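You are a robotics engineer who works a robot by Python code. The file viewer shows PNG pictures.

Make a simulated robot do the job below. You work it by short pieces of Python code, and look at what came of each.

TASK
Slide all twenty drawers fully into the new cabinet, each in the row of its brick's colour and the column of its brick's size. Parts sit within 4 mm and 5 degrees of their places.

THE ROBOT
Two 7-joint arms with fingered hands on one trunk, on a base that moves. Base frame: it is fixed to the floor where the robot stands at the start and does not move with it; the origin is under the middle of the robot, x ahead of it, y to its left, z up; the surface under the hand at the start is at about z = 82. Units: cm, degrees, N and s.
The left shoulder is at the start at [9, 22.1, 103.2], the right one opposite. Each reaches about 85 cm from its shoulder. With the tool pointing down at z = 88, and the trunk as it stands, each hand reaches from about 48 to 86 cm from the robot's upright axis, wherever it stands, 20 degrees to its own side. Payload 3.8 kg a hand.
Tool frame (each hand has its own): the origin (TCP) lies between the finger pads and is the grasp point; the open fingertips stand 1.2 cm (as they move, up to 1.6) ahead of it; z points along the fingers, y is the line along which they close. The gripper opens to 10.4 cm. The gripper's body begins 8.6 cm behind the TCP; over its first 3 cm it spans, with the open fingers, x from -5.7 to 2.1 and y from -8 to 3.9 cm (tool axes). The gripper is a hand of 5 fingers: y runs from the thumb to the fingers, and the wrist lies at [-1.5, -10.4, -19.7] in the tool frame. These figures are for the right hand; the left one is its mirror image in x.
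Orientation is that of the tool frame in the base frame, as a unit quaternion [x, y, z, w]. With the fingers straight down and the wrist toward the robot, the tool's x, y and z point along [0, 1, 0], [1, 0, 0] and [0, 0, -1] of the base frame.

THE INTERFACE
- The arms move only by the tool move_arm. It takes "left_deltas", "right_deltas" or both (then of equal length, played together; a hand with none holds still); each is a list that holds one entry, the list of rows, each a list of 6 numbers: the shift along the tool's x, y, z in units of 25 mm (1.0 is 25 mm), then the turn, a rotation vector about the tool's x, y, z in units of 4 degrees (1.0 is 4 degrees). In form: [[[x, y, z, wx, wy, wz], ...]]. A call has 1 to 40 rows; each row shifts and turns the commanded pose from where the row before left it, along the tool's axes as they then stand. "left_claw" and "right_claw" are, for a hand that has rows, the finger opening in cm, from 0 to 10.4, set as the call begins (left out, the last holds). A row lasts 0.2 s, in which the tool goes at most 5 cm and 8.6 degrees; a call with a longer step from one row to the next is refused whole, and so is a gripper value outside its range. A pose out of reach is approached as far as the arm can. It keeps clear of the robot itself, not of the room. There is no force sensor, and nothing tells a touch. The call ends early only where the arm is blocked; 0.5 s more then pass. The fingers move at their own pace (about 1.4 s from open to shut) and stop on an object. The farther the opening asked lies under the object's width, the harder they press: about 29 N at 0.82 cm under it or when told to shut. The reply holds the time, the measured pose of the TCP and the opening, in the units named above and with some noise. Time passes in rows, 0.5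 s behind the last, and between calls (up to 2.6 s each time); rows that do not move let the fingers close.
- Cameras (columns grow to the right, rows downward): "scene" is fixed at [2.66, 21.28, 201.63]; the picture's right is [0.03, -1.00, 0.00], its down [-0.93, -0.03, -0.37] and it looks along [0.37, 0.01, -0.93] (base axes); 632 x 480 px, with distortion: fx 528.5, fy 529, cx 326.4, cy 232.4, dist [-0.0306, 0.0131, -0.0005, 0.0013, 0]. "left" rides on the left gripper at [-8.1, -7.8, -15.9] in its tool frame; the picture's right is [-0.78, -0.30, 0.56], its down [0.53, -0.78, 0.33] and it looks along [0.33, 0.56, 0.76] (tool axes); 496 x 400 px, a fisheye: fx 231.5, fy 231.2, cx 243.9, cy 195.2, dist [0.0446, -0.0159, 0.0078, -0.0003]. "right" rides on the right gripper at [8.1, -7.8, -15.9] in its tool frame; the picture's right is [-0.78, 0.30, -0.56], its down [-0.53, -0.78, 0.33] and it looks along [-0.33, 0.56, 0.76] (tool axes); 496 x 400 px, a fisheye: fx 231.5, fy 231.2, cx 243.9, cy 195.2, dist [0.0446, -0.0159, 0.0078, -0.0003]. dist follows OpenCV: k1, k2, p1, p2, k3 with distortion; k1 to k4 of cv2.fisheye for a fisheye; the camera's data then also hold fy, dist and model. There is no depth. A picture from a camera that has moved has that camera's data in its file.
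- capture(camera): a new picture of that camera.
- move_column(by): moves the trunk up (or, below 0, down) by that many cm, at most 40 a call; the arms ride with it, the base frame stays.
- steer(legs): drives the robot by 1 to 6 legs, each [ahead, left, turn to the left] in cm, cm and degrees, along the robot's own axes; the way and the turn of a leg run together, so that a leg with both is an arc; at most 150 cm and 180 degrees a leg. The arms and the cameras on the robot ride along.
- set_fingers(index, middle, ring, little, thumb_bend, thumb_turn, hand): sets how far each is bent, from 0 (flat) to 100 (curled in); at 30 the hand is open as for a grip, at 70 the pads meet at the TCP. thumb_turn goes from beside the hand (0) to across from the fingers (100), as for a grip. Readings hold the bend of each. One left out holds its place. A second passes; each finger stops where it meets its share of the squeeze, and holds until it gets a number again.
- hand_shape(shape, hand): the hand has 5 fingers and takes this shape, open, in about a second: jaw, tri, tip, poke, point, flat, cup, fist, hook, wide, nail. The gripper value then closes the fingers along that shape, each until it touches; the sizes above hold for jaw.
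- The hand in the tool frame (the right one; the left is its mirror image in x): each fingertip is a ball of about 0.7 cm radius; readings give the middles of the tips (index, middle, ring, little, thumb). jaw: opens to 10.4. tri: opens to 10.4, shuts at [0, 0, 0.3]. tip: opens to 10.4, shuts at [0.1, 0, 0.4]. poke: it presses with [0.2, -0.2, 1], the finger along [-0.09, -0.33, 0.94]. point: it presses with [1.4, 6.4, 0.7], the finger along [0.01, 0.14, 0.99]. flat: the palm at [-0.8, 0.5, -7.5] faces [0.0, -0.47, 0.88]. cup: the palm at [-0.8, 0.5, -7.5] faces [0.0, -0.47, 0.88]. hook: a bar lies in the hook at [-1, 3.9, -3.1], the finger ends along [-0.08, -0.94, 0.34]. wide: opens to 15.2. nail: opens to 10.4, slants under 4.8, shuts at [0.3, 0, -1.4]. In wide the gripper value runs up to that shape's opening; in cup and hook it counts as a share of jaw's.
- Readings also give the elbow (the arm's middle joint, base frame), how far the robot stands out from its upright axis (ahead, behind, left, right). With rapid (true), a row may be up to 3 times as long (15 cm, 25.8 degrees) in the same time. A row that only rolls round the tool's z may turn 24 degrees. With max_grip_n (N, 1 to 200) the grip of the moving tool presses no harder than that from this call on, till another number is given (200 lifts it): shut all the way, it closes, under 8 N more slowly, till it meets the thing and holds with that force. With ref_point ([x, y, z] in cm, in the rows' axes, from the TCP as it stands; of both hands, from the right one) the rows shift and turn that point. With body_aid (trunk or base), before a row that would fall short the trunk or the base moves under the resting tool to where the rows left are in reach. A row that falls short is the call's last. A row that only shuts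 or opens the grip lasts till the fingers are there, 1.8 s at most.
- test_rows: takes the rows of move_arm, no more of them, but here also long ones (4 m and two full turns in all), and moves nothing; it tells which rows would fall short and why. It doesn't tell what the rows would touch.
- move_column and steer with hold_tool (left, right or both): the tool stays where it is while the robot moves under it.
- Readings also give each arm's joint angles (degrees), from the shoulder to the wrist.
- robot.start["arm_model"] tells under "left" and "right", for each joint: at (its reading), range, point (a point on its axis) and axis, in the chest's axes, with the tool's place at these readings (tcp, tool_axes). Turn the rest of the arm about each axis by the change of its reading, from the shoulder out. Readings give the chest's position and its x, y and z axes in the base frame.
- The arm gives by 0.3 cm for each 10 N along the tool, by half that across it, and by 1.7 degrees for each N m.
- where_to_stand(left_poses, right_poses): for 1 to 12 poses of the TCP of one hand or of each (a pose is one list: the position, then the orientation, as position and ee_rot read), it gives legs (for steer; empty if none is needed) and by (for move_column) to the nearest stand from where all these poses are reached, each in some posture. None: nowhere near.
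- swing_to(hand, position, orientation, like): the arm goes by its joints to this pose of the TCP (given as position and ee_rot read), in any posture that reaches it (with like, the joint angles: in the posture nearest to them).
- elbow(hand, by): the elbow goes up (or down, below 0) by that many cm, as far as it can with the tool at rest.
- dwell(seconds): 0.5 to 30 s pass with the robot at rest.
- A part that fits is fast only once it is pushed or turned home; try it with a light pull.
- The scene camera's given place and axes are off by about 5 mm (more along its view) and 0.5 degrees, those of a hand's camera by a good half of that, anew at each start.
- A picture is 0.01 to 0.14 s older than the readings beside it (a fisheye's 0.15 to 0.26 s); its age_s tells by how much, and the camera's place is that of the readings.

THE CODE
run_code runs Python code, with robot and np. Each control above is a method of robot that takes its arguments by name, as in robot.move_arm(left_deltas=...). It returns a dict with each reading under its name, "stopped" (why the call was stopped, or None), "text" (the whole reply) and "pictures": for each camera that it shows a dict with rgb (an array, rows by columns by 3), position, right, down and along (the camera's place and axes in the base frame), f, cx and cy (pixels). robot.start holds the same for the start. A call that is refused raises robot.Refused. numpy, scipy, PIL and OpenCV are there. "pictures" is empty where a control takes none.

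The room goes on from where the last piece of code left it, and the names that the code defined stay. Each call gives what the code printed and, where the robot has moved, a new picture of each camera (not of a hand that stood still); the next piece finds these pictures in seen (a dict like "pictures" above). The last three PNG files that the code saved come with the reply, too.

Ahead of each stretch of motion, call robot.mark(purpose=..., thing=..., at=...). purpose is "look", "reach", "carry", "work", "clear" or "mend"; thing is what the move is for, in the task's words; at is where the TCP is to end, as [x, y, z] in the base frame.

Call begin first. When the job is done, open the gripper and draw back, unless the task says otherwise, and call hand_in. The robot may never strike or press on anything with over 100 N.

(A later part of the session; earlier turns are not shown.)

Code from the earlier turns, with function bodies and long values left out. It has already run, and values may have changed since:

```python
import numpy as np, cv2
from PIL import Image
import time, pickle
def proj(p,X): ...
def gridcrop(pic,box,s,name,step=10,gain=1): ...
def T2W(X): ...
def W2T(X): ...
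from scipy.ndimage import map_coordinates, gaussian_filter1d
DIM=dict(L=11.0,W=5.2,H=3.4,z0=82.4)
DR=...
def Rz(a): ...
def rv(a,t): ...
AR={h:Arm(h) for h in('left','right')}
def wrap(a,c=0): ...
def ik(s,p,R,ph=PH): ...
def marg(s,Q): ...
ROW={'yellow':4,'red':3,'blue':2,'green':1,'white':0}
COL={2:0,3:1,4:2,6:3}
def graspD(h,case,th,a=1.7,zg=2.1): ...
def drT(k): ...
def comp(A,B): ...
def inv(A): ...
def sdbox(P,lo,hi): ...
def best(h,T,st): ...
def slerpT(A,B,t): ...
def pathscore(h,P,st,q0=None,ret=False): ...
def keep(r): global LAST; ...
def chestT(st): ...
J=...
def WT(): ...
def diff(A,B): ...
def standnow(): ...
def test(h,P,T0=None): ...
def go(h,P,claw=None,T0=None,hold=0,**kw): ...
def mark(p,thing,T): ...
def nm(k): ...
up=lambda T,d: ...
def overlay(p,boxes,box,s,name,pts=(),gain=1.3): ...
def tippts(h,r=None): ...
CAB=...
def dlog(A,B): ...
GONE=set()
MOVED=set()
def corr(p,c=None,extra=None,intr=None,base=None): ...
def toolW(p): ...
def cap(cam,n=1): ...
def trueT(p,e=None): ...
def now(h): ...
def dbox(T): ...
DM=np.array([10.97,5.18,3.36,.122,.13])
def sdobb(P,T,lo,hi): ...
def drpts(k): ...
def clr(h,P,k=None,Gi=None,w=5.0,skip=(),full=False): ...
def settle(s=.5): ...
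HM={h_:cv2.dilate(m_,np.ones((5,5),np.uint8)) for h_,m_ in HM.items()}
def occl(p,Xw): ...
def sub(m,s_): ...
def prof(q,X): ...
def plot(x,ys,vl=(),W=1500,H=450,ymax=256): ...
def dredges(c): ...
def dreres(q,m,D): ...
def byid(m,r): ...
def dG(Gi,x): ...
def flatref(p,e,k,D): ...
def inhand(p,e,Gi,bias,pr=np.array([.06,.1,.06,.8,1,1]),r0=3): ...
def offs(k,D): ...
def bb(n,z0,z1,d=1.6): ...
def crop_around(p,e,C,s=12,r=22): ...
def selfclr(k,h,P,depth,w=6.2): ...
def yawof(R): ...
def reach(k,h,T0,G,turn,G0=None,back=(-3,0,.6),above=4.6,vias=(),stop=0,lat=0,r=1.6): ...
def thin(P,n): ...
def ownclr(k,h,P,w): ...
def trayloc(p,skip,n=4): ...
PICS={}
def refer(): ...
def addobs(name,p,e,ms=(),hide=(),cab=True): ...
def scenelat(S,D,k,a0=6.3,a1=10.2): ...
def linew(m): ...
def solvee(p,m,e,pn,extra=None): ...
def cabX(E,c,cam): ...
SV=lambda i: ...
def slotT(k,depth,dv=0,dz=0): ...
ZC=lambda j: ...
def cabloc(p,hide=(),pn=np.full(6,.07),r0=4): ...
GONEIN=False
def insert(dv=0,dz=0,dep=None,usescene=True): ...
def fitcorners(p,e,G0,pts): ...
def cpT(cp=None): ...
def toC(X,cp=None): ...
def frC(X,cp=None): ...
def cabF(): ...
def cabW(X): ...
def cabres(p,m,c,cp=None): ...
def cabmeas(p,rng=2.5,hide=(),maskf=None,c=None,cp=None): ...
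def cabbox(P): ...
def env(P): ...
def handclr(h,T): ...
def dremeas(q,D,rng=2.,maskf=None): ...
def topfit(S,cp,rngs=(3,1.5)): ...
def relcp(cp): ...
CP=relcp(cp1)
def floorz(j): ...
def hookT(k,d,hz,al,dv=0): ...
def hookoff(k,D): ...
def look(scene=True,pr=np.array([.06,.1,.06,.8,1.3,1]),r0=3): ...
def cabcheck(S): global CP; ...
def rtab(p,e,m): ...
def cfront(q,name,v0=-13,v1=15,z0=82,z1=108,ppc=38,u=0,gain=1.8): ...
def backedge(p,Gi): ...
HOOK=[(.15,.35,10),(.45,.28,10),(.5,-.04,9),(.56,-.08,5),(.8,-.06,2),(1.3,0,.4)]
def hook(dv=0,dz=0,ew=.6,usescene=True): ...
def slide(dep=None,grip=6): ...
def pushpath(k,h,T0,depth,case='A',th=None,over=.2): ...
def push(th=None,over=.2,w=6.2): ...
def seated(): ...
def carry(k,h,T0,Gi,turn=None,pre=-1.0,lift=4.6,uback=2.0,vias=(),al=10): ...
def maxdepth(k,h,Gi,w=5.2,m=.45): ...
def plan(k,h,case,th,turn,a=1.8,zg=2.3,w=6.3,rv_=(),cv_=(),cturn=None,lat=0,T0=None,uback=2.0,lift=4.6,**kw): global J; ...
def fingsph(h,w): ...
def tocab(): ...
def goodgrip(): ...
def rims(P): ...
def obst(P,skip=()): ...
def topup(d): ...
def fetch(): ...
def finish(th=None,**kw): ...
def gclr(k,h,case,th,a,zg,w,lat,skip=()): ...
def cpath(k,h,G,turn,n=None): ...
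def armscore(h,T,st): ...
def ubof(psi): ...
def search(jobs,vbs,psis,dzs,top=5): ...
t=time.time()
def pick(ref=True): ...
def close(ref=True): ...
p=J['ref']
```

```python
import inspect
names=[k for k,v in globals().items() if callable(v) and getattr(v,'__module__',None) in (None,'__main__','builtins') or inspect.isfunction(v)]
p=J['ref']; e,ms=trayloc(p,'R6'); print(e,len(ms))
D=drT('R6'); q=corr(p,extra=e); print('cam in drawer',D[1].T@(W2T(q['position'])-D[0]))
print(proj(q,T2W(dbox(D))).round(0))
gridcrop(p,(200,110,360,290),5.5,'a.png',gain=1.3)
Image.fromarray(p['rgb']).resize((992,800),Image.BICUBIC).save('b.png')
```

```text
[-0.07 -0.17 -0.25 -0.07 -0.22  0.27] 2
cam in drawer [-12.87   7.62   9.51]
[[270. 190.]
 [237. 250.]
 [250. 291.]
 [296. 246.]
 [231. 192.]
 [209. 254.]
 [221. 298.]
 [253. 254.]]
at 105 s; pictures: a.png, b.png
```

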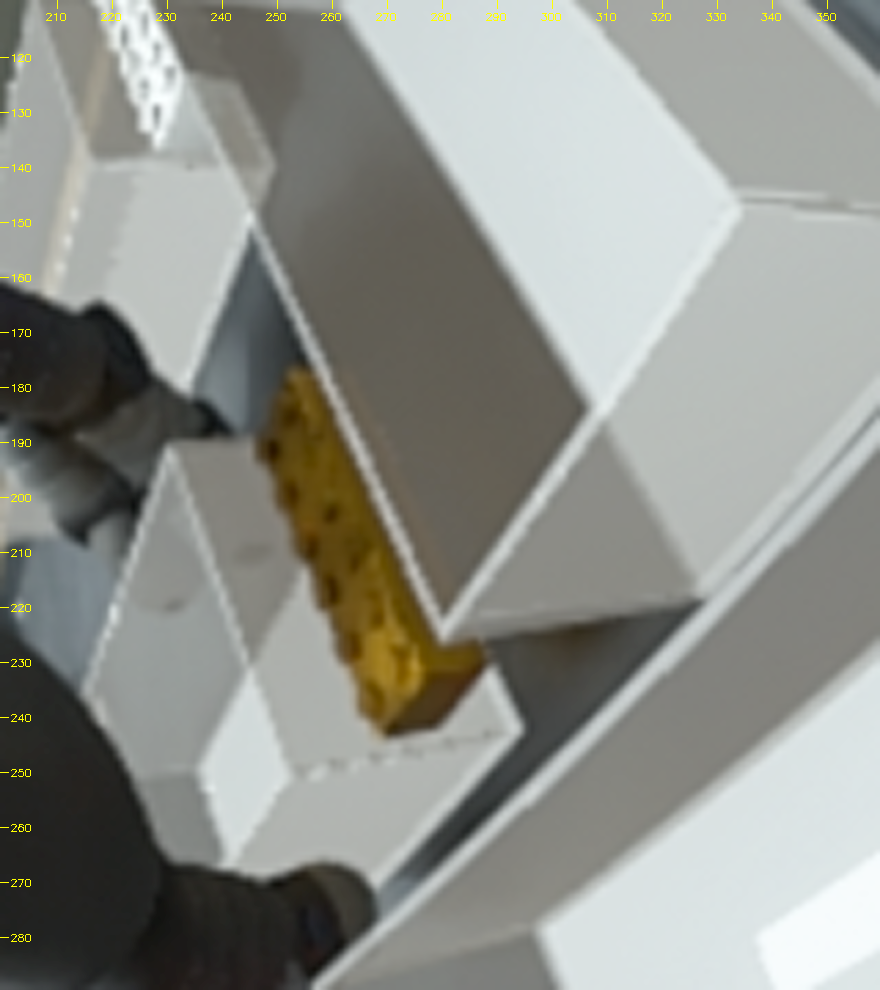

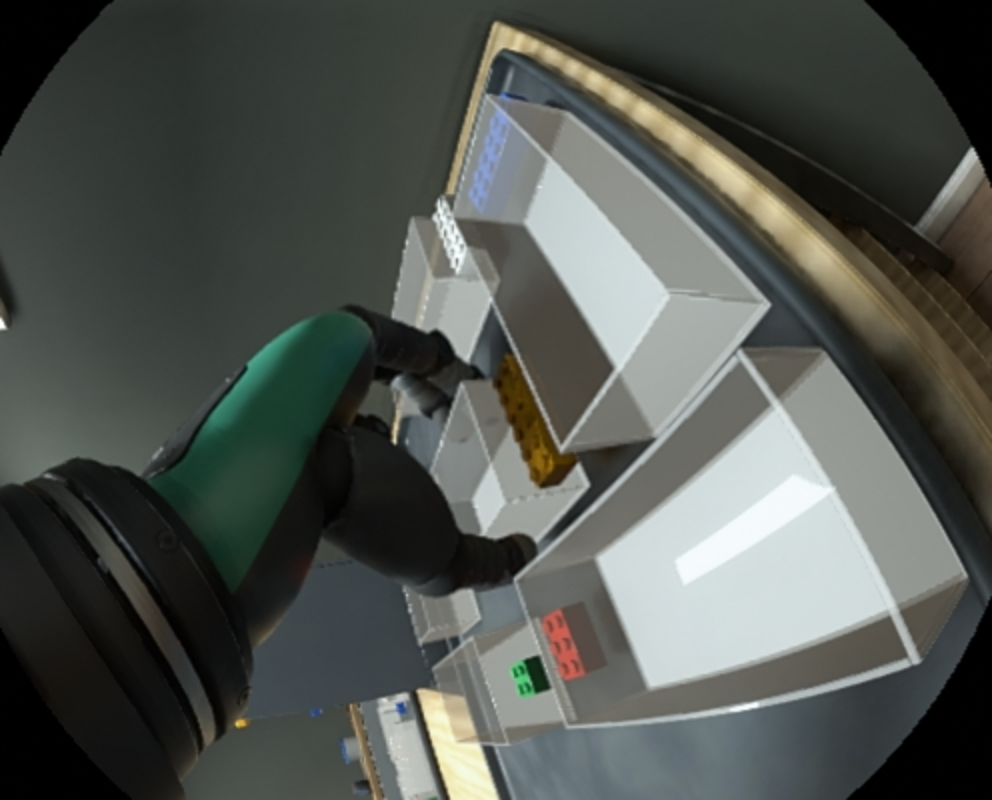

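```python
_dredgesA=dredges
def dredges(c):
    if c[0]>-3: return _dredgesA(c)
    L,W,H,t,tf=DM; out=[]; X,Y,Z=np.eye(3); sg=np.sign(c[1]); n=DR[J['k']][4]
    hit=lambda P:c+(np.array(P)-c)*(c[2]-tf)/(c[2]-P[2])
    for a in np.arange(.7,L-.4,.55): out.append(([a,-sg*(W-t)/2,H],X,Y,0,0))
    for a in np.arange(2.2,L-.5,.55):
        P=np.array([a,-sg*(W/2-t),tf]); Q=c+(P-c)*(t/2-c[0])/(a-c[0])
        if abs(Q[2]-H)>.25 and Q[2]>2.65: out.append((P,X,Y*sg,1,1))
    for a in np.arange(.4,4,.4):
        Q=hit([a,sg*(W-t)/2,H])
        if Q[0]<L-.5: out.append(([a,sg*(W-t)/2,H],X,-Y*sg,1,2))
    for a in np.arange(.5,3.5,.55): out.append(([a,sg*W/2,0],X,Z,1,3))
    for b in np.arange(-2.1,2.2,.3):
        P=np.array([L-t,b,tf]); Q=c+(P-c)*(c[2]-H)/(c[2]-tf)
        if abs(Q[1])<W/2-t-.2: out.append((P,Y,-X,1,11))
        Q=hit([t/2,b,H])
        if -sg*Q[1]>W/2+.25: out.append(([t/2,b,H],Y,X,0,14))
        elif -sg*Q[1]<W/2-.5: out.append(([t/2,b,H],Y,X,1,15))
    s=1 if DR[J['k']][3]!='white' else -1
    for z in (1.45,1.68,1.9): out.append(([0,sg*.4*n,z],Z,Y*sg*s,2,20))
    for a in (-.35,-.6,-.85): out.append(([a,sg*.4*n,1.2],X,-Z*s,2,21))
    P,TG,IN,K,ID=[np.array(a,float) for a in zip(*out)]; return P,TG,IN,K,ID.astype(int)
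def _dremeas(q,D,rng=2.,maskf=None):
    Dw=comp(WT(),D); c=Dw[1].T@(q['position']-Dw[0]); P,TG,IN,K,ID=dredges(c); w=lambda X:X@Dw[1].T+Dw[0]
    uv=proj(q,w(P)); tg=proj(q,w(P+TG*.1))-uv; ln=np.linalg.norm(tg,axis=1,keepdims=True); tg/=ln; n=np.c_[-tg[:,1],tg[:,0]]; n*=np.sign(np.sum(n*(proj(q,w(P+IN*.1))-uv),1))[:,None]
    ok=~occl(q,w(P)); PT=W2T(w(P)); cam=W2T(q['position'])
    ok&=~((PT[:,0]>CAB['du']-.15)&(np.abs(PT[:,1])<13)&(GONEIN))
    if maskf: ok&=maskf(uv,PT)
    if D[0][2]<DIM['z0']+.5:
        for o in DR:
            if o not in GONE and o!=J['k'] and np.linalg.norm(drT(o)[0]-D[0])<22:
                hid=np.min([sdobb(cam+(PT-cam)*s_,drT(o),[0,-2.6,0],[11,2.6,3.4]) for s_ in np.linspace(.1,.97,40)],0); ok&=hid>.12
    ss=np.arange(-rng-1,rng+1.01,.125); im=q['rgb'][...,2].astype(np.float32); im2=q['rgb'].min(2).astype(np.float32); out=[]
    for a in np.where(ok)[0]:
        Q=(uv[a]+ss[:,None,None]*n[a]+(np.linspace(-1,1,7)*ln[a,0]*(2.5 if K[a]<2 else 1))[None,:,None]*tg[a]).astype(np.float32)
        pf=cv2.remap(im if K[a]<2 else im2,Q[...,0],Q[...,1],cv2.INTER_CUBIC).mean(1); g=gaussian_filter1d(pf,3,order=1)*8 if K[a] else -gaussian_filter1d(pf,4,order=2)*64
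        gi=g[8:-8]; b=gi.argmax()
        if b in (0,len(gi)-1) or gi[b]<9: continue
        d=.5*(gi[b-1]-gi[b+1])/(gi[b-1]-2*gi[b]+gi[b+1]); out.append([a,*(uv[a]+n[a]*(ss[8+b]+d*.125)),*n[a]])
    out=np.array(out).reshape(-1,5); i=out[:,0].astype(int); return dict(P=P[i],ID=ID[i],uv=out[:,1:3],n=out[:,3:5])
def showm(p,m,box,s,name,D=None,e=None):
    im=gridcrop(p,box,s,None,step=20,gain=1.3)
    for a in m['uv']: cv2.circle(im,tuple(np.round((a-box[:2]+.5)*s-.5).astype(int)),2,(255,0,255),-1)
    if D is not None:
        for a in proj(corr(p,extra=e),T2W(m['P']@D[1].T+D[0])): cv2.circle(im,tuple(np.round((a-box[:2]+.5)*s-.5).astype(int)),1,(0,160,0),-1)
    Image.fromarray(im).save(name)
refer(); p=J['ref']; D=comp(trueT(p,J['eref']),J['Gi']); m=dremeas(corr(p,extra=J['eref']),D,1.5); print(byid(m,dreres(corr(p,extra=J['eref']),m,D)))
showm(p,m,(200,165,320,290),7,'b.png',D,J['eref'])
T=trueT(p,J['eref']); print('tips in drawer',((p['tips'][[0,1,4]]@T[1].T+T[0]-D[0])@D[1]).round(2))
```

```text
e [-0.07 -0.17 -0.25 -0.07 -0.22  0.27] 2 moved [-0.06 -0.24 -0.    0.   -0.    0.19] vs plan [ 0.11  0.29  0.17 -0.02 -0.06  0.42] {1: 0.33, 2: 0.86, 3: 0.37, 11: 0.45, 14: -0.51, 15: 0.19, 20: 0.46, 21: 0.46}
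{0: (1, -0.25), 1: (8, 0.33), 2: (4, 0.86), 3: (6, 0.37), 11: (3, 0.45), 14: (3, -0.51), 15: (3, 0.19), 20: (3, 0.46), 21: (3, 0.46)}
tips in drawer [[ 2.83 -3.14  1.23]
 [ 4.23 -3.21  2.22]
 [ 3.54  3.16  1.88]]
at 105 s; pictures: a.png, b.png
```

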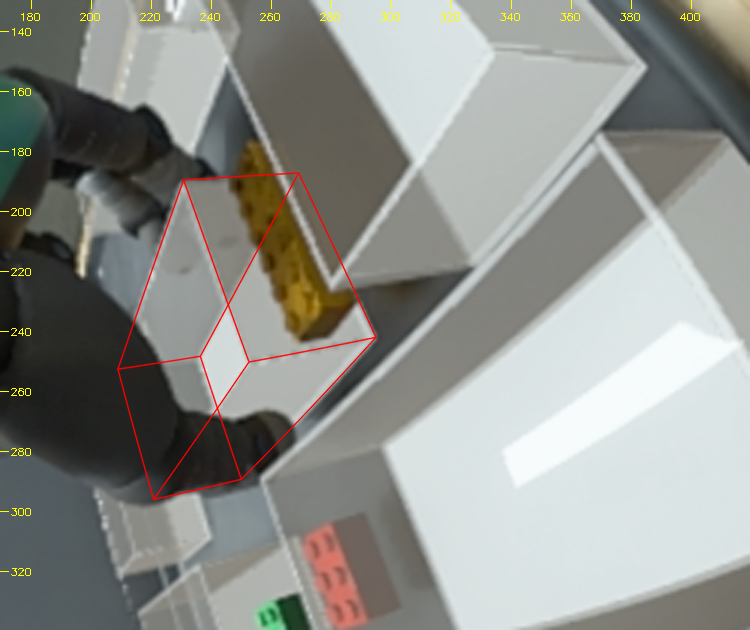

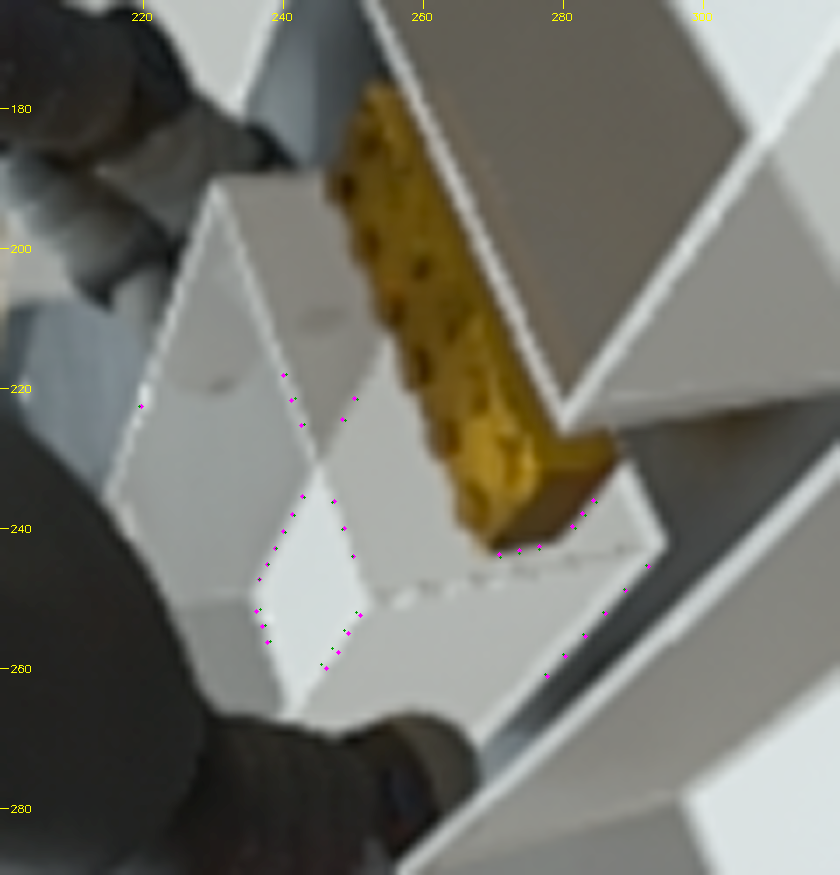

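```python
def occl(p,Xw,fing=True):
    if p['cam']=='scene': return np.zeros(len(Xw),bool)
    h=p['cam']; sg=1 if h=='right' else -1; T=toolW(p); c=(p['position']-T[0])@T[1]; tp=p.get('tips')
    if tp is None: tp=np.array([[.7*sg,5.8,.3],[-1*sg,5.9,.4],[0,0,0],[0,0,0],[0,-5.9,.2]])
    uv=np.round(proj(p,Xw)).astype(int); m=HM[h][np.clip(uv[:,1],0,399),np.clip(uv[:,0],0,495)]>0
    if not fing: m&=uv[:,1]>226
    d=(Xw-T[0])@T[1]-c; d/=np.linalg.norm(d,axis=1,keepdims=True)
    kn=tp[4]*[1,.85,0]+[0,-1.3,-2]; caps=[(tp[4],kn,1.05,1.3),(kn,[0,-3.6,-6.5],1.3,2.1)]
    for i in (0,1)*fing: kn=tp[i]*[1,.55,0]+[0,2.8,-2.6]; caps+=[(tp[i],kn,.9,1.15),(kn,[tp[i][0],3,-6.5],1.15,1.5)]
    for a,b,r0,r1 in caps:
        for t in np.linspace(0,1,9):
            s_=np.array(a)*(1-t)+np.array(b)*t-c; m|=(np.linalg.norm(np.cross(d,s_),axis=1)<r0*(1-t)+r1*t)&(d@s_>0)
    return m
_dredgesB=dredges
def dredges(c):
    o=_dredgesB(c)
    if c[0]>-3: return o
    L,W,H,t,tf=DM; X,Y,Z=np.eye(3); sg=np.sign(c[1]); ex=[]
    for z in (2.75,2.95,3.12): ex.append(([0,-sg*W/2,z],Z,Y*sg,1,16))
    for z in (.5,.9,1.3): ex.append(([L-t,-sg*(W/2-t),z],Z,-X,1,17))
    E=[np.array(a,float) for a in zip(*ex)]; o=[np.concatenate([a,b]) for a,b in zip(o,E)]; o[4]=o[4].astype(int); return o
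src=inspect.getsource(_dremeas).replace('ok=~occl(q,w(P));','ok=~occl(q,w(P),c[0]>-3);'); exec(src)
p=J['ref']
for nm_,e in (('e0',np.zeros(6)),('e',J['eref'])):
    Gi,b=flatref(p,e,'R6',drT('R6')); D=comp(trueT(p,e),Gi); T=trueT(p,e)
    print(nm_,'moved',dlog(drT('R6'),D),'vs plan',dlog(inv(J['G']),Gi),b); print(' tips',((p['tips'][[0,1,4]]@T[1].T+T[0]-D[0])@D[1]).round(2).ravel(),'back corner in tool',(Gi[0]+Gi[1]@[10.97,0,0]).round(2))
m=dremeas(corr(p,extra=e),D,1.5); print(byid(m,dreres(corr(p,extra=e),m,D))); showm(p,m,(200,165,320,290),7,'b.png',D,e)
print([m_['k'] for m_ in J['ms']])
```

```text
Traceback (most recent call last):
  File "code83", line 26, in <module>
    Gi,b=flatref(p,e,'R6',drT('R6')); D=comp(trueT(p,e),Gi); T=trueT(p,e)
         ~~~~~~~^^^^^^^^^^^^^^^^^^^^
  File "code44", line 50, in flatref
    m=dremeas(q,D,rng); so=least_squares(lambda x:dreres(q,m,dT(D,[x[0],x[1],0,0,0,x[2]])),np.zeros(3),loss='soft_l1',f_scale=.3); D=dT(D,[*so.x[:2],0,0,0,so.x[2]])
  File "code58", line 48, in dremeas
    return _dremeas(q,D,rng,mf)
  File "code83", line 10, in occl
    for i in (0,1)*fing: kn=tp[i]*[1,.55,0]+[0,2.8,-2.6]; caps+=[(tp[i],kn,.9,1.15),(kn,[tp[i][0],3,-6.5],1.15,1.5)]
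             ~~~~~^~~~~
TypeError: can't multiply sequence by non-int of type 'numpy.bool'
at 105 s; pictures: none, as the robot has not moved
```

```python
exec(inspect.getsource(occl).replace('(0,1)*fing','(0,1)*int(fing)'))
p=J['ref']
for nm_,e in (('e0',np.zeros(6)),('e',J['eref'])):
    Gi,b=flatref(p,e,'R6',drT('R6')); D=comp(trueT(p,e),Gi); T=trueT(p,e)
    print(nm_,'moved',dlog(drT('R6'),D),'vs plan',dlog(inv(J['G']),Gi),b); print(' tips',((p['tips'][[0,1,4]]@T[1].T+T[0]-D[0])@D[1]).round(2).ravel(),'back corner in tool',(Gi[0]+Gi[1]@[10.97,0,0]).round(2))
m=dremeas(corr(p,extra=e),D,1.5); print(byid(m,dreres(corr(p,extra=e),m,D))); showm(p,m,(200,165,320,290),7,'b.png',D,e)
print([m_['k'] for m_ in J['ms']])
```

```text
e0 moved [ 0.13 -0.03 -0.    0.    0.    0.13] vs plan [ 0.35  0.15  0.07  0.25 -0.04  0.21] {0: 0.16, 1: 0.14, 3: 1.2, 14: -0.28, 15: 0.59, 16: 0.25, 20: 0.21, 21: -0.28}
 tips [ 2.6  -3.01  1.34  4.   -3.07  2.33  3.29  3.29  1.96] back corner in tool [ 4.82 -0.17  6.53]
e moved [-0.01 -0.23 -0.    0.    0.    0.43] vs plan [ 0.16  0.3   0.17 -0.02 -0.06  0.66] {0: -0.07, 1: 0.43, 2: 0.94, 3: 0.4, 11: 0.31, 14: -0.18, 15: 0.48, 16: 0.05, 20: 0.53, 21: 0.31}
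 tips [ 2.76 -3.14  1.23  4.16 -3.22  2.22  3.5   3.15  1.88] back corner in tool [ 4.74 -0.36  6.34]
{0: (9, -0.08), 1: (9, 0.44), 2: (4, 0.94), 3: (6, 0.4), 11: (3, 0.31), 14: (10, -0.17), 15: (3, 0.48), 16: (3, 0.06), 17: (1, 0.24), 20: (3, 0.54), 21: (3, 0.31)}
['R7', 'R3']
at 105 s; pictures: b.png
```

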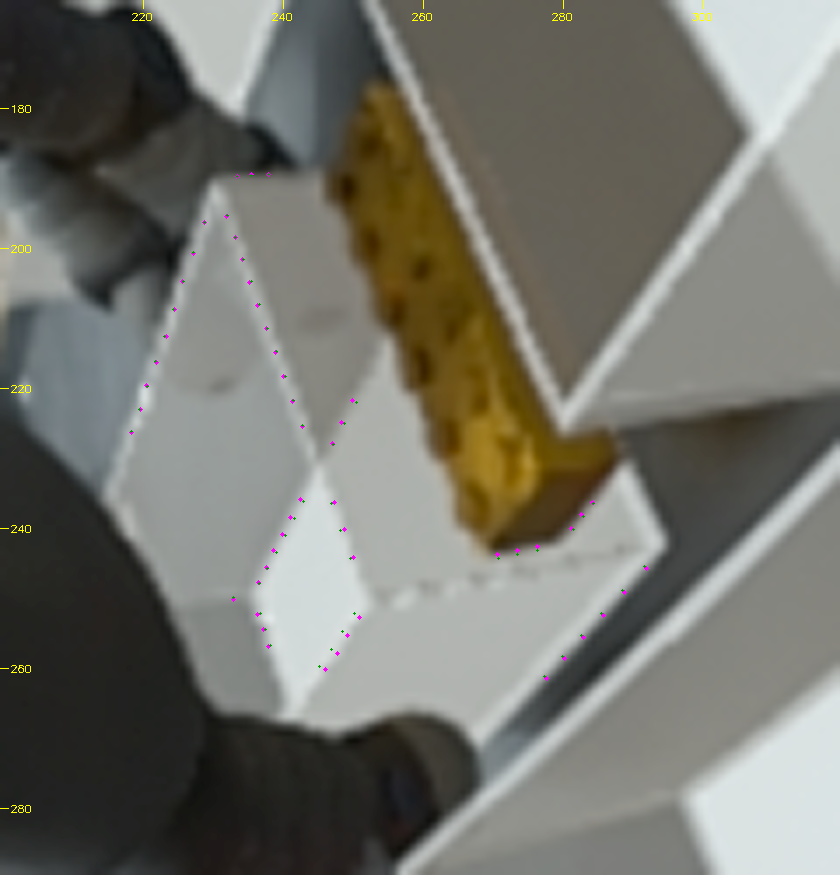

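```python
J['Gi'],J['bias']=flatref(J['ref'],J['eref'],'R6',drT('R6')); print(goodgrip())
src=inspect.getsource(look)
src=src.replace("J['sl']=scenelat(S,D,k)","J['sl']=scenelat(S,D,k) if J['case']=='A' else scenelat(S,D,k,7.5,10.4)")
src=src.replace("box=(190,100,420,320) if h=='left' else (68,100,298,320);","box=(190,100,420,320) if J['case']=='A' else (160,160,390,380); box=box if h=='left' else (488-box[2],box[1],488-box[0],box[3]);")
SRC={'look':src}; exec(src)
tocab()
```

```text
True
[5.8  3.09 0.97] every row is in reach
left t=109.3 rows=17 err [-0.29 -0.01  0.08 -0.16 -0.39  0.12] w 4.59 q [ 38  91 -61  87 -19  50  21]
cabinet [ 0. -0.  0.] 75
e [ 0.02 -0.05 -0.01  0.09  0.07  0.03] n 100 rms 0.41 slip [ 0.05 -0.1   0.09  0.41  0.04 -0.68] {0: (9, -0.05), 1: (7, 0.07), 2: (3, -0.11), 3: (6, -0.08), 11: (1, 0.0), 14: (11, 0.01), 15: (2, -0.18), 16: (3, -0.15), 20: (3, 0.0), 21: (3, 0.03)}
vision [-1.2  -0.09  0.44  0.47 10.32 -0.46] kinem [-1.26 -0.17  0.53  0.43 10.34 -0.48] scene [-0.03, 0.14, 23.0]
at 110 s; pictures: scene, left, a.png
```

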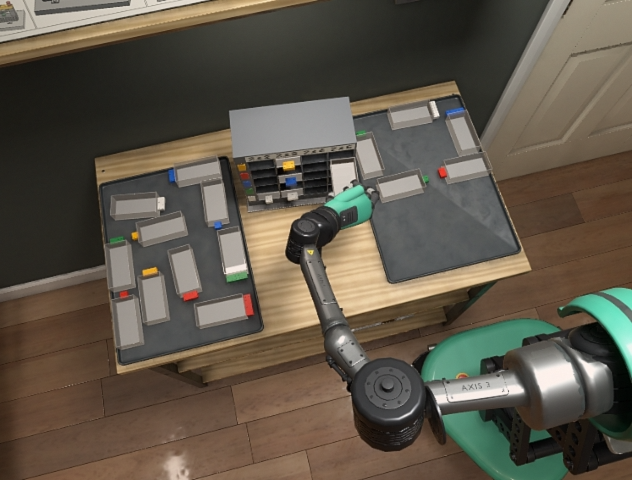

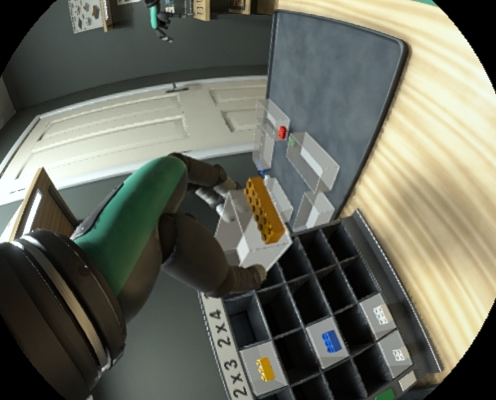

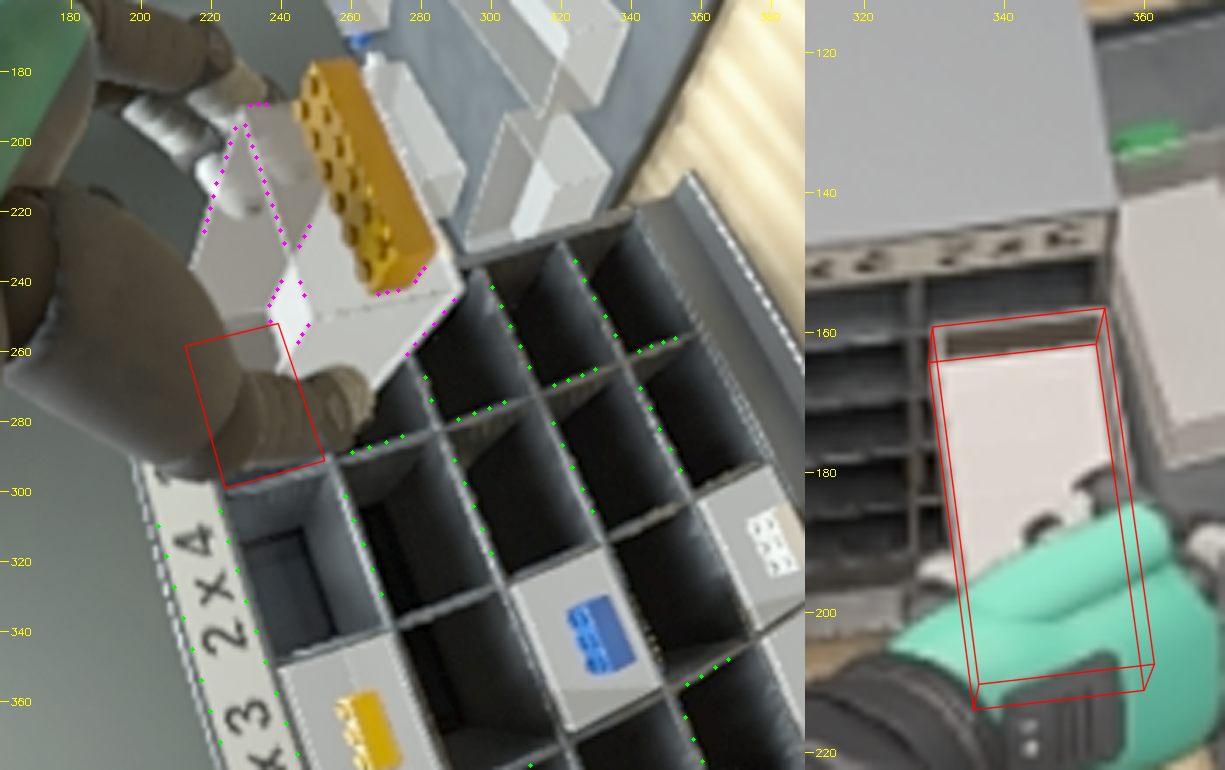

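```python
def hook(dv=0,dz=0,ew=.6,usescene=True):
    k,h=J['k'],J['h']; J['eu']=J['e']*ew; T0=trueT(J['p'],J['eu']); Gn=J['Gn']; o=hookoff(k,comp(T0,Gn)); ov=hookoff(k,J['D']); A=J['case']=='A'
    if usescene and J['sl'] is not None and abs(J['sl'][0])<.3: dv=dv-.5*(ov[1]+J['sl'][0]-o[1])
    J['dv']=dv; J['dz']=dz; seq=[(min(max(o[0]+.4,-.5),-.3),.35,10)]+HOOK
    P=[comp(hookT(k,d,z+dz,al,dv),inv(Gn)) for d,z,al in seq]; c=clr(h,P,k); print('dv',round(dv,2),c); assert c[:2].min()>.3
    b0=A and backedge(J['p'],Gn); mark('carry',nm(k),comp(slotT(k,J['dep']),inv(Gn))); r=go(h,P,T0=T0); assert not r['stopped']
    p=cap(h,3); J['p1']=p; J['T1']=P[-1]; b1=A and backedge(p,Gn); G1,x,info,mm=inhand(p,J['eu'],Gn,J['bias'],np.array([.1 if A else .3,.1,.06,.8,2,1]),4); J['G1']=G1
    print('far edge',b0,b1,'slip',x,info); print('at entry',hookoff(k,comp(trueT(p,J['eu']),G1)))
    box=(240,130,390,290) if A else (190,165,320,310); showm(p,mm,box if h=='left' else (488-box[2],box[1],488-box[0],box[3]),4.5,'b.png')
    cp_=CP.copy(); cabcheck(cap('scene',3))
    free=(abs(b1[0]-b0[0])<.3 and b1[1]>10) if A else (abs(x[0])<.22 and sum(info[i][0] for i in (14,15,20,21) if i in info and abs(info[i][1])<.4)>=8)
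    J['ok']=bool(free and np.abs(diff(P[-1],trueT(p,J['eu']))[:3]).max()<.3 and np.allclose(cp_,CP)); return J['ok']
ok=hook() and slide(); print(ok)
```

```text
dv -0.0 [5.04 4.78 9.  ]
left t=111.7 rows=7 err [-0.34  0.02  0.22 -0.05  0.25  0.09] w 4.55 q [ 46  83 -57  79 -39  59  44]
far edge False False slip [-0.71 -0.07 -0.06 -0.76  1.11  2.8 ] {0: (10, 0.16), 1: (7, -0.12), 2: (4, -0.08), 3: (6, -0.4), 11: (2, -0.11), 14: (12, 0.16), 16: (3, -1.05)}
at entry [ 0.21  0.32 -0.09 -0.8  -0.99  2.9 ]
cabinet [ 0.01 -0.    0.01] 75
False
at 112 s; pictures: scene, left, b.png
```

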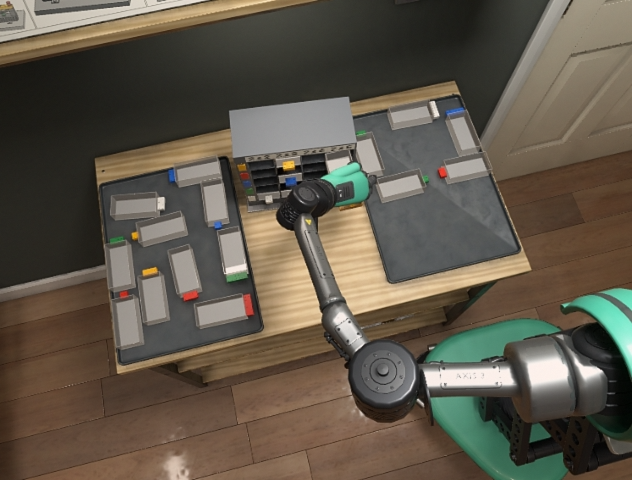

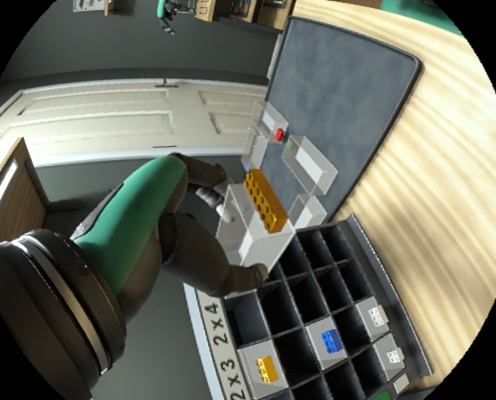

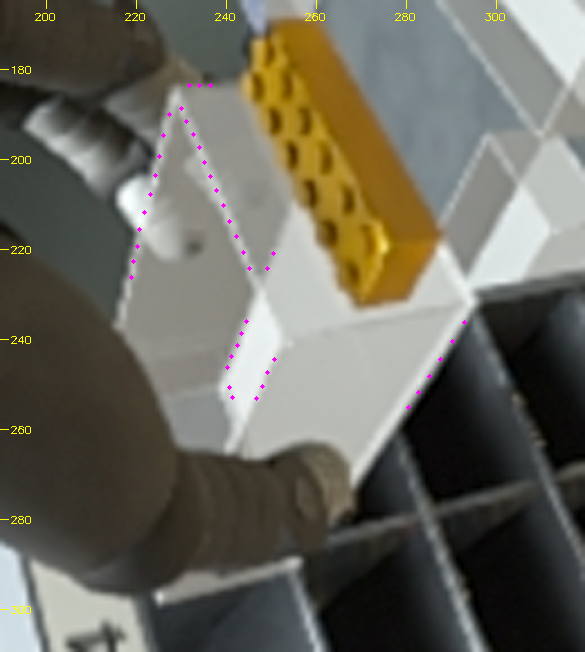

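```python
k,h=J['k'],J['h']; p=cap(h,6); S=cap('scene',6); D=comp(trueT(p),J['G1']); e,m,C=cabloc(p,[dbox(D)])
G2,x,info,mm=inhand(p,e,J['G1'],J['bias'],np.array([.3,.1,.1,1,2,2]),3); D=comp(trueT(p,e),G2)
print(e,len(m['E']),x,info); print('vision',hookoff(k,D),'kinem',hookoff(k,comp(trueT(p),G2)),'cmd',hookoff(k,comp(J['T1'],J['Gn'])),'hand now, old grip',hookoff(k,comp(trueT(p,e),J['Gn'])))
print(scenelat(S,D,k,7.5,10.4)); print(CAB); print([SV(i) for i in range(4)])
c=proj(corr(S),T2W(D[0]+D[1]@[10,0,2]))[0].astype(int); box=(c[0]-30,c[1]-25,c[0]+25,c[1]+25)
a=gridcrop(S,box,12,None,gain=1.4); b=gridcrop(J['S'],box,12,None,gain=1.4); Image.fromarray(np.hstack([a,b])).save('a.png')
overlay(S,[dbox(D)],box,12,'c.png')
box=(190,200,310,320); a=gridcrop(p,box,6,None,gain=1.6);b=gridcrop(J['p'],box,6,None,gain=1.6); Image.fromarray(np.hstack([a,b])).save('b.png')
```

```text
[ 0.01 -0.06 -0.02  0.18  0.05  0.03] 111 [ 0.17  0.01  0.   -0.4  -1.26  2.28] {0: (9, 0.08), 1: (7, 0.0), 2: (5, -0.02), 3: (6, 0.03), 14: (12, 0.03), 15: (1, -0.09), 16: (3, -0.15), 20: (3, 0.05), 21: (3, -0.03)}
vision [ 0.38  0.64 -0.07 -1.16  0.22  5.2 ] kinem [ 0.37  0.56  0.12 -1.21  0.24  5.19] cmd [ 1.3 -0.  -0.   0.   0.4  0. ] hand now, old grip [ 0.96  0.08 -0.01 -0.03  0.12  0.1 ]
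(np.float64(0.03), np.float64(0.26), 13)
{'du': -0.021300596239418178, 'dv': -0.3261308323214273, 'dz': 84.97176734271606, 'yaw': 0.24943585929790252, 'pv': 5.650683128265458, 'pz': 3.8916357997642557, 'tv': 0.26867647760356633, 'r': -0.00011483441480542587, 'labT': 106.5935389614573, 'labB': 104.53013224047574, 'labL': 11.130973438743887, 'labR': -11.67790022739359, 'top': 106.88663481453233, 'left': 13.548491498530092, 'right': -12.118465818545932, 'back': 11.546251985441154, 'sqL': 13.130157649312336, 'sqR': 11.456976475187998, 'sqH': 1.3522973561826055, 'sqZ': 1.9580495987532915, 'squ': -0.026330852070055227, 'labu': -0.03426362591545097, 'dd': 0.09850425182352085, 'ds': 0.042489732075181}
[8.2025, 2.5475000000000003, -3.1075, -8.7625]
at 112 s; pictures: a.png, c.png, b.png
```

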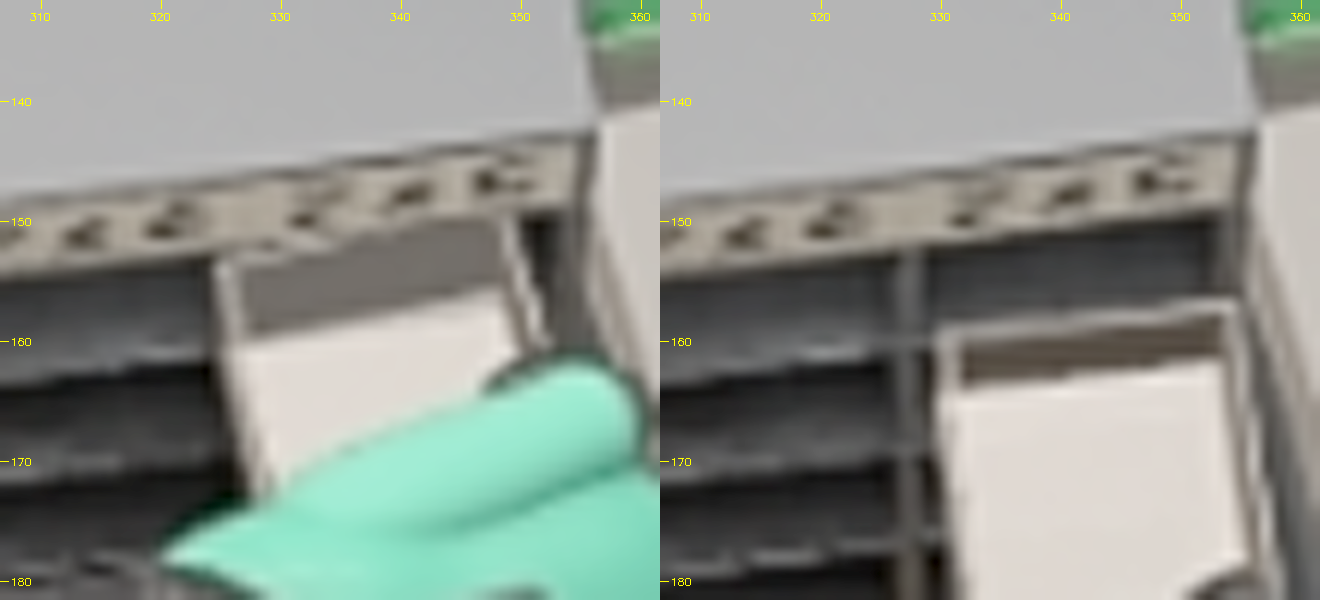

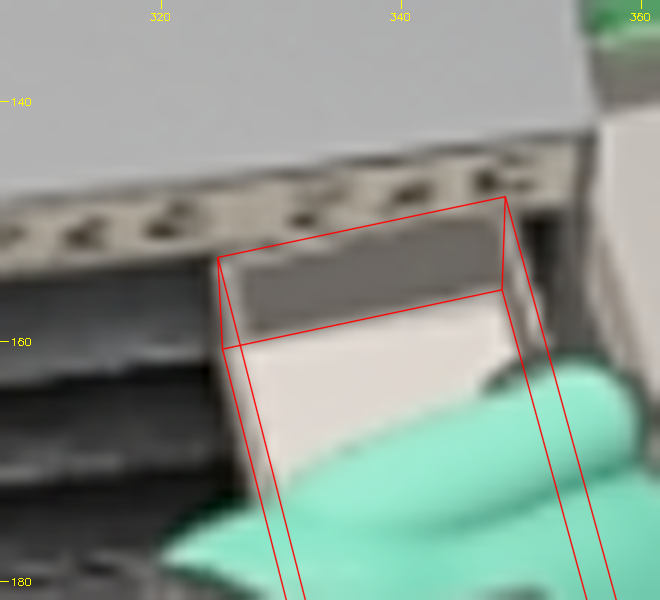

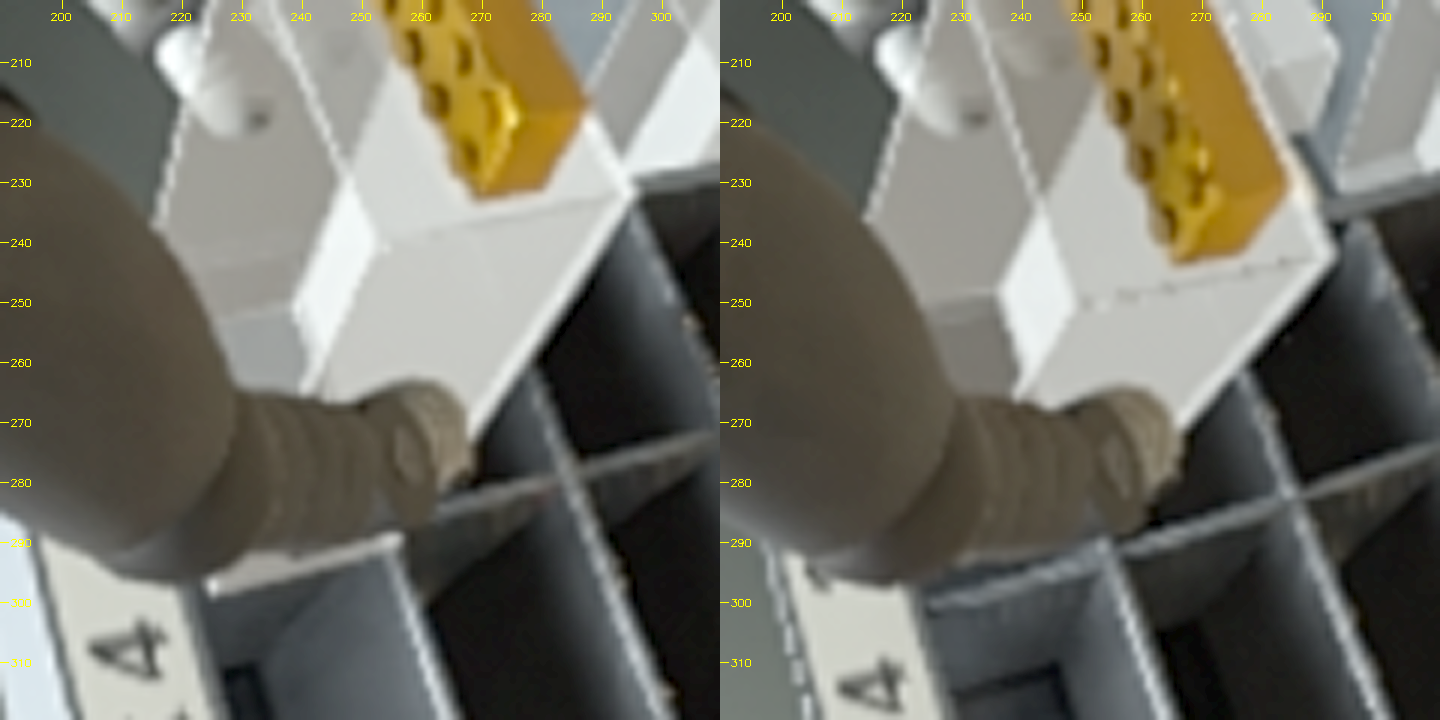

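```python
HW=(5.655-.27)/2
def cornerT(k,d,gap,hz,al,ph,s,dv=0):
    """lower back corner on side s (+1 left) leads: its depth, its gap to that side, its height; nose-up, yaw"""
    i,j=COL[DR[k][4]],ROW[DR[k][3]]; R=Rz(-s*ph)@rv([0,1,0],-np.radians(al))
    return comp(cabF(),(np.array([d,SV(i)+CAB['dv']+.31+dv+s*(HW-gap),floorz(j)+hz])-R@[DM[0],s*DM[1]/2,0],R))
def cornoff(k,D,s):
    E=comp(inv(hookT(k,DM[0],0,0)),D); c=E[0]+E[1]@[DM[0],s*DM[1]/2,0]-[DM[0],0,0]+[DM[0],0,0]; o=hookoff(k,D); return np.r_[c[0],HW-s*c[1],c[2],o[3:]]
CORN=[(.1,.35,.35,10,8),(.38,.3,.28,10,8),(.42,-.04,-.03,10,8),(.46,-.1,-.08,9,7),(.58,-.1,-.08,5.5,4.5),(.9,-.06,-.06,2.5,2),(1.4,.05,0,.4,.3)]
J['s']=-1; J['Gn']=G2
print(cornoff(k,cornerT(k,-.7,.35,.35,10,8,-1),-1),hookoff(k,cornerT(k,1.4,.1,0,0,0,-1)))
T0=J['T1']; u=cabF()[1][:,0]; Gb=slerpT(G2,J['G1'],.3)
P=[(T0[0]-u*.6,T0[1]),(T0[0]-u*1.3,T0[1])]; T2=comp(cornerT(k,-.8,.35,.35,10,8,-1),inv(Gb)); P+=[slerpT(P[-1],T2,t) for t in (.4,.8,1)]
Q=[comp(cornerT(k,*a,-1),inv(Gb)) for a in CORN]; print(clr(h,P+Q,k),test(h,P+Q,T0))
for T in P: print(cornoff(k,comp(T,G2),-1))
```

```text
[-0.7   0.35  0.35 -0.   10.    8.  ] [ 1.4 -0.   0.   0.  -0.   0. ]
[4.53 4.33 9.  ] every row is in reach
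[ 0.35  0.68 -0.02 -1.15  0.5   5.1 ]
[-0.35  0.68 -0.02 -1.15  0.5   5.1 ]
[-0.47  0.58  0.15 -0.72  4.44  6.55]
[-0.63  0.49  0.32 -0.38  8.4   7.98]
[-0.73  0.44  0.42 -0.24 10.38  8.7 ]
at 112 s; pictures: scene
```

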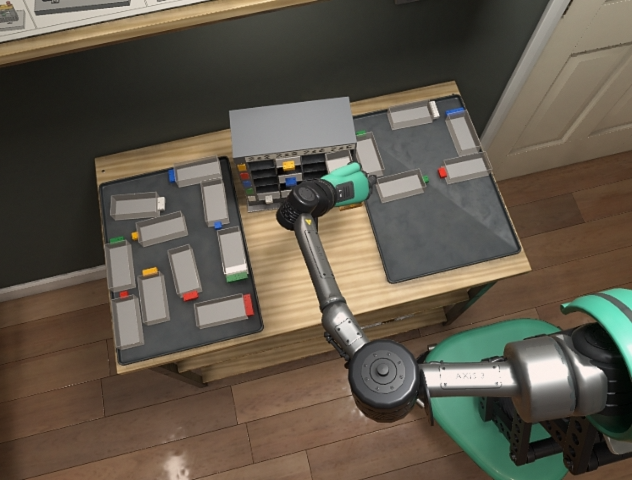

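```python
src=SRC['look'].replace("print('vision',hookoff(k,D),'kinem',hookoff(k,comp(trueT(p),J['Gn']))","print('corner: vision',cornoff(k,D,J['s']),'kinem',cornoff(k,comp(trueT(p),J['Gn']),J['s'])"); SRC['look']=src; exec(src)
mark('mend',nm(k),P[-1]); r=go(h,P,T0=T0); settle(); J['Gn']=Gb; look(pr=np.array([.3,.1,.1,1,2,2]),r0=5)
```

```text
left t=113.1 rows=5 err [-0.11 -0.05  0.23 -0.01  0.01  0.11] w 4.5 q [ 39  93 -62  92 -20  42  25]
cabinet [0. 0. 0.] 75
e [ 0.02 -0.1   0.03  0.21  0.04 -0.01] n 113 rms 0.41 slip [ 0.15 -0.    0.05  1.12  0.01 -1.27] {0: (9, -0.04), 1: (7, -0.04), 2: (5, -0.07), 3: (6, 0.06), 11: (2, -0.02), 14: (13, 0.05), 15: (1, -0.04), 16: (3, -0.09), 20: (3, 0.0), 21: (3, -0.1)}
corner: vision [-0.8   0.34  0.34  1.35  9.81  6.81] kinem [-0.79  0.21  0.57  1.3   9.9   6.77] scene [-0.02, 0.3, 23.0]
at 114 s; pictures: scene, left, a.png
```

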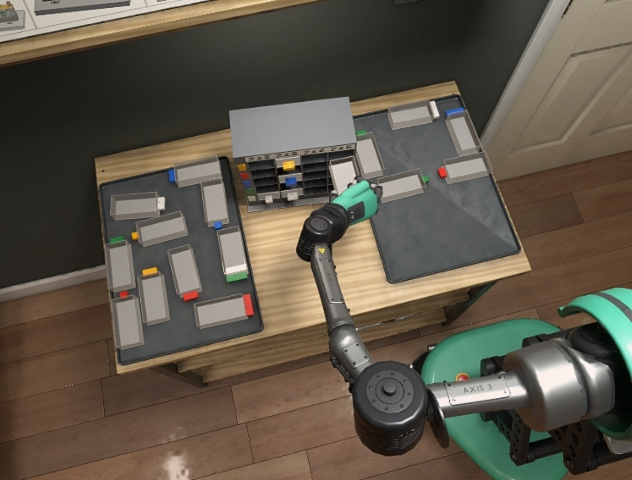

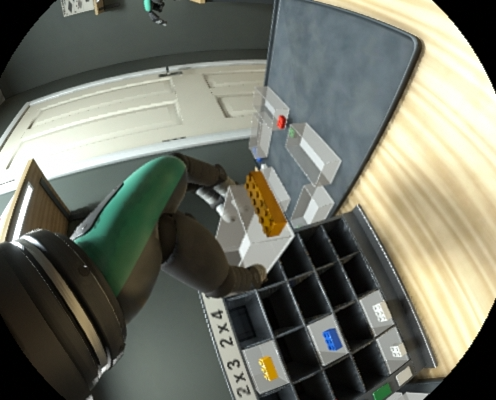

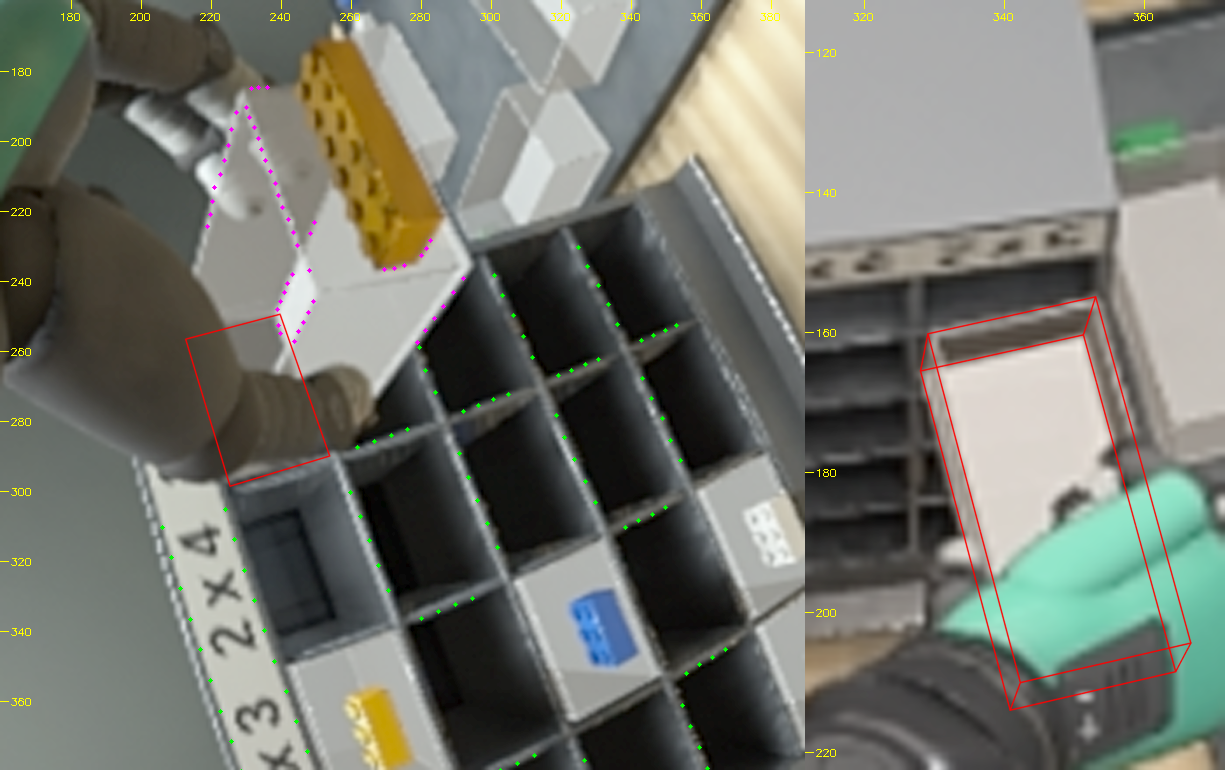

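```python
def hook(dv=0,dz=0,ew=.85,usescene=True):
    k,h,s=J['k'],J['h'],J['s']; J['eu']=J['e']*ew; T0=trueT(J['p'],J['eu']); Gn=J['Gn']; o=hookoff(k,comp(T0,Gn)); ov=hookoff(k,J['D']); A=J['case']=='A'
    if usescene and J['sl'] is not None and abs(J['sl'][0])<.3: dv=dv-.5*(ov[1]+J['sl'][0]-o[1])
    J['dv']=dv; J['dz']=dz; seq=[(-.35,.35,.35,10,8)]+CORN
    P=[comp(cornerT(k,d,g,z+dz,al,ph,s,dv),inv(Gn)) for d,g,z,al,ph in seq]; c=clr(h,P,k); print('dv',round(dv,2),c); assert c[:2].min()>.3
    b0=A and backedge(J['p'],Gn); mark('carry',nm(k),comp(slotT(k,J['dep']),inv(Gn))); r=go(h,P,T0=T0); assert not r['stopped']
    p=cap(h,3); J['p1']=p; J['T1']=P[-1]; b1=A and backedge(p,Gn); G1,x,info,mm=inhand(p,J['eu'],Gn,J['bias'],np.array([.1 if A else .3,.1,.06,.8,2,1.5]),4); J['G1']=G1
    print('far edge',b0,b1,'slip',x,info); print('at entry',hookoff(k,comp(trueT(p,J['eu']),G1)))
    box=(240,130,390,290) if A else (190,165,320,310); showm(p,mm,box if h=='left' else (488-box[2],box[1],488-box[0],box[3]),4.5,'b.png')
    cp_=CP.copy(); cabcheck(cap('scene',3))
    free=(abs(b1[0]-b0[0])<.3 and b1[1]>10) if A else (abs(x[0])<.22 and sum(info[i][0] for i in (14,15,20,21) if i in info and abs(info[i][1])<.4)>=8)
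    J['ok']=bool(free and np.abs(diff(P[-1],trueT(p,J['eu']))[:3]).max()<.3 and np.allclose(cp_,CP)); return J['ok']
J['dep']=min(maxdepth(k,h,J['Gn']),5.5); print(J['dep'])
ok=hook() and slide(); print(ok)
```

```text
5.300000000000003
dv 0.0 [4.64 4.4  9.  ]
left t=116.0 rows=8 err [-0.01 -0.14  0.13  0.05  0.14 -0.09] w 4.5 q [ 48  79 -57  75 -41  64  42]
far edge False False slip [-0.01  0.   -0.02 -0.36 -0.51 -0.24] {0: (9, 0.04), 1: (7, 0.08), 2: (5, 0.06), 3: (6, -0.02), 11: (2, -0.09), 14: (12, 0.04), 15: (1, -0.01), 16: (3, -0.06), 20: (3, 0.02), 21: (3, 0.07)}
at entry [ 1.36 -0.13 -0.04 -0.28  0.7  -0.  ]
cabinet [ 0.   -0.    0.01] 75
left t=117.4 rows=5 err [-0.11 -0.08  0.26 -0.08 -0.11 -0.09] w 4.56 q [ 54  70 -57  65 -48  68  45]
cabinet [-0.01  0.01 -0.1 ] 69
depth 5.17
True
at 117 s; pictures: scene, left, b.png, c.png
```

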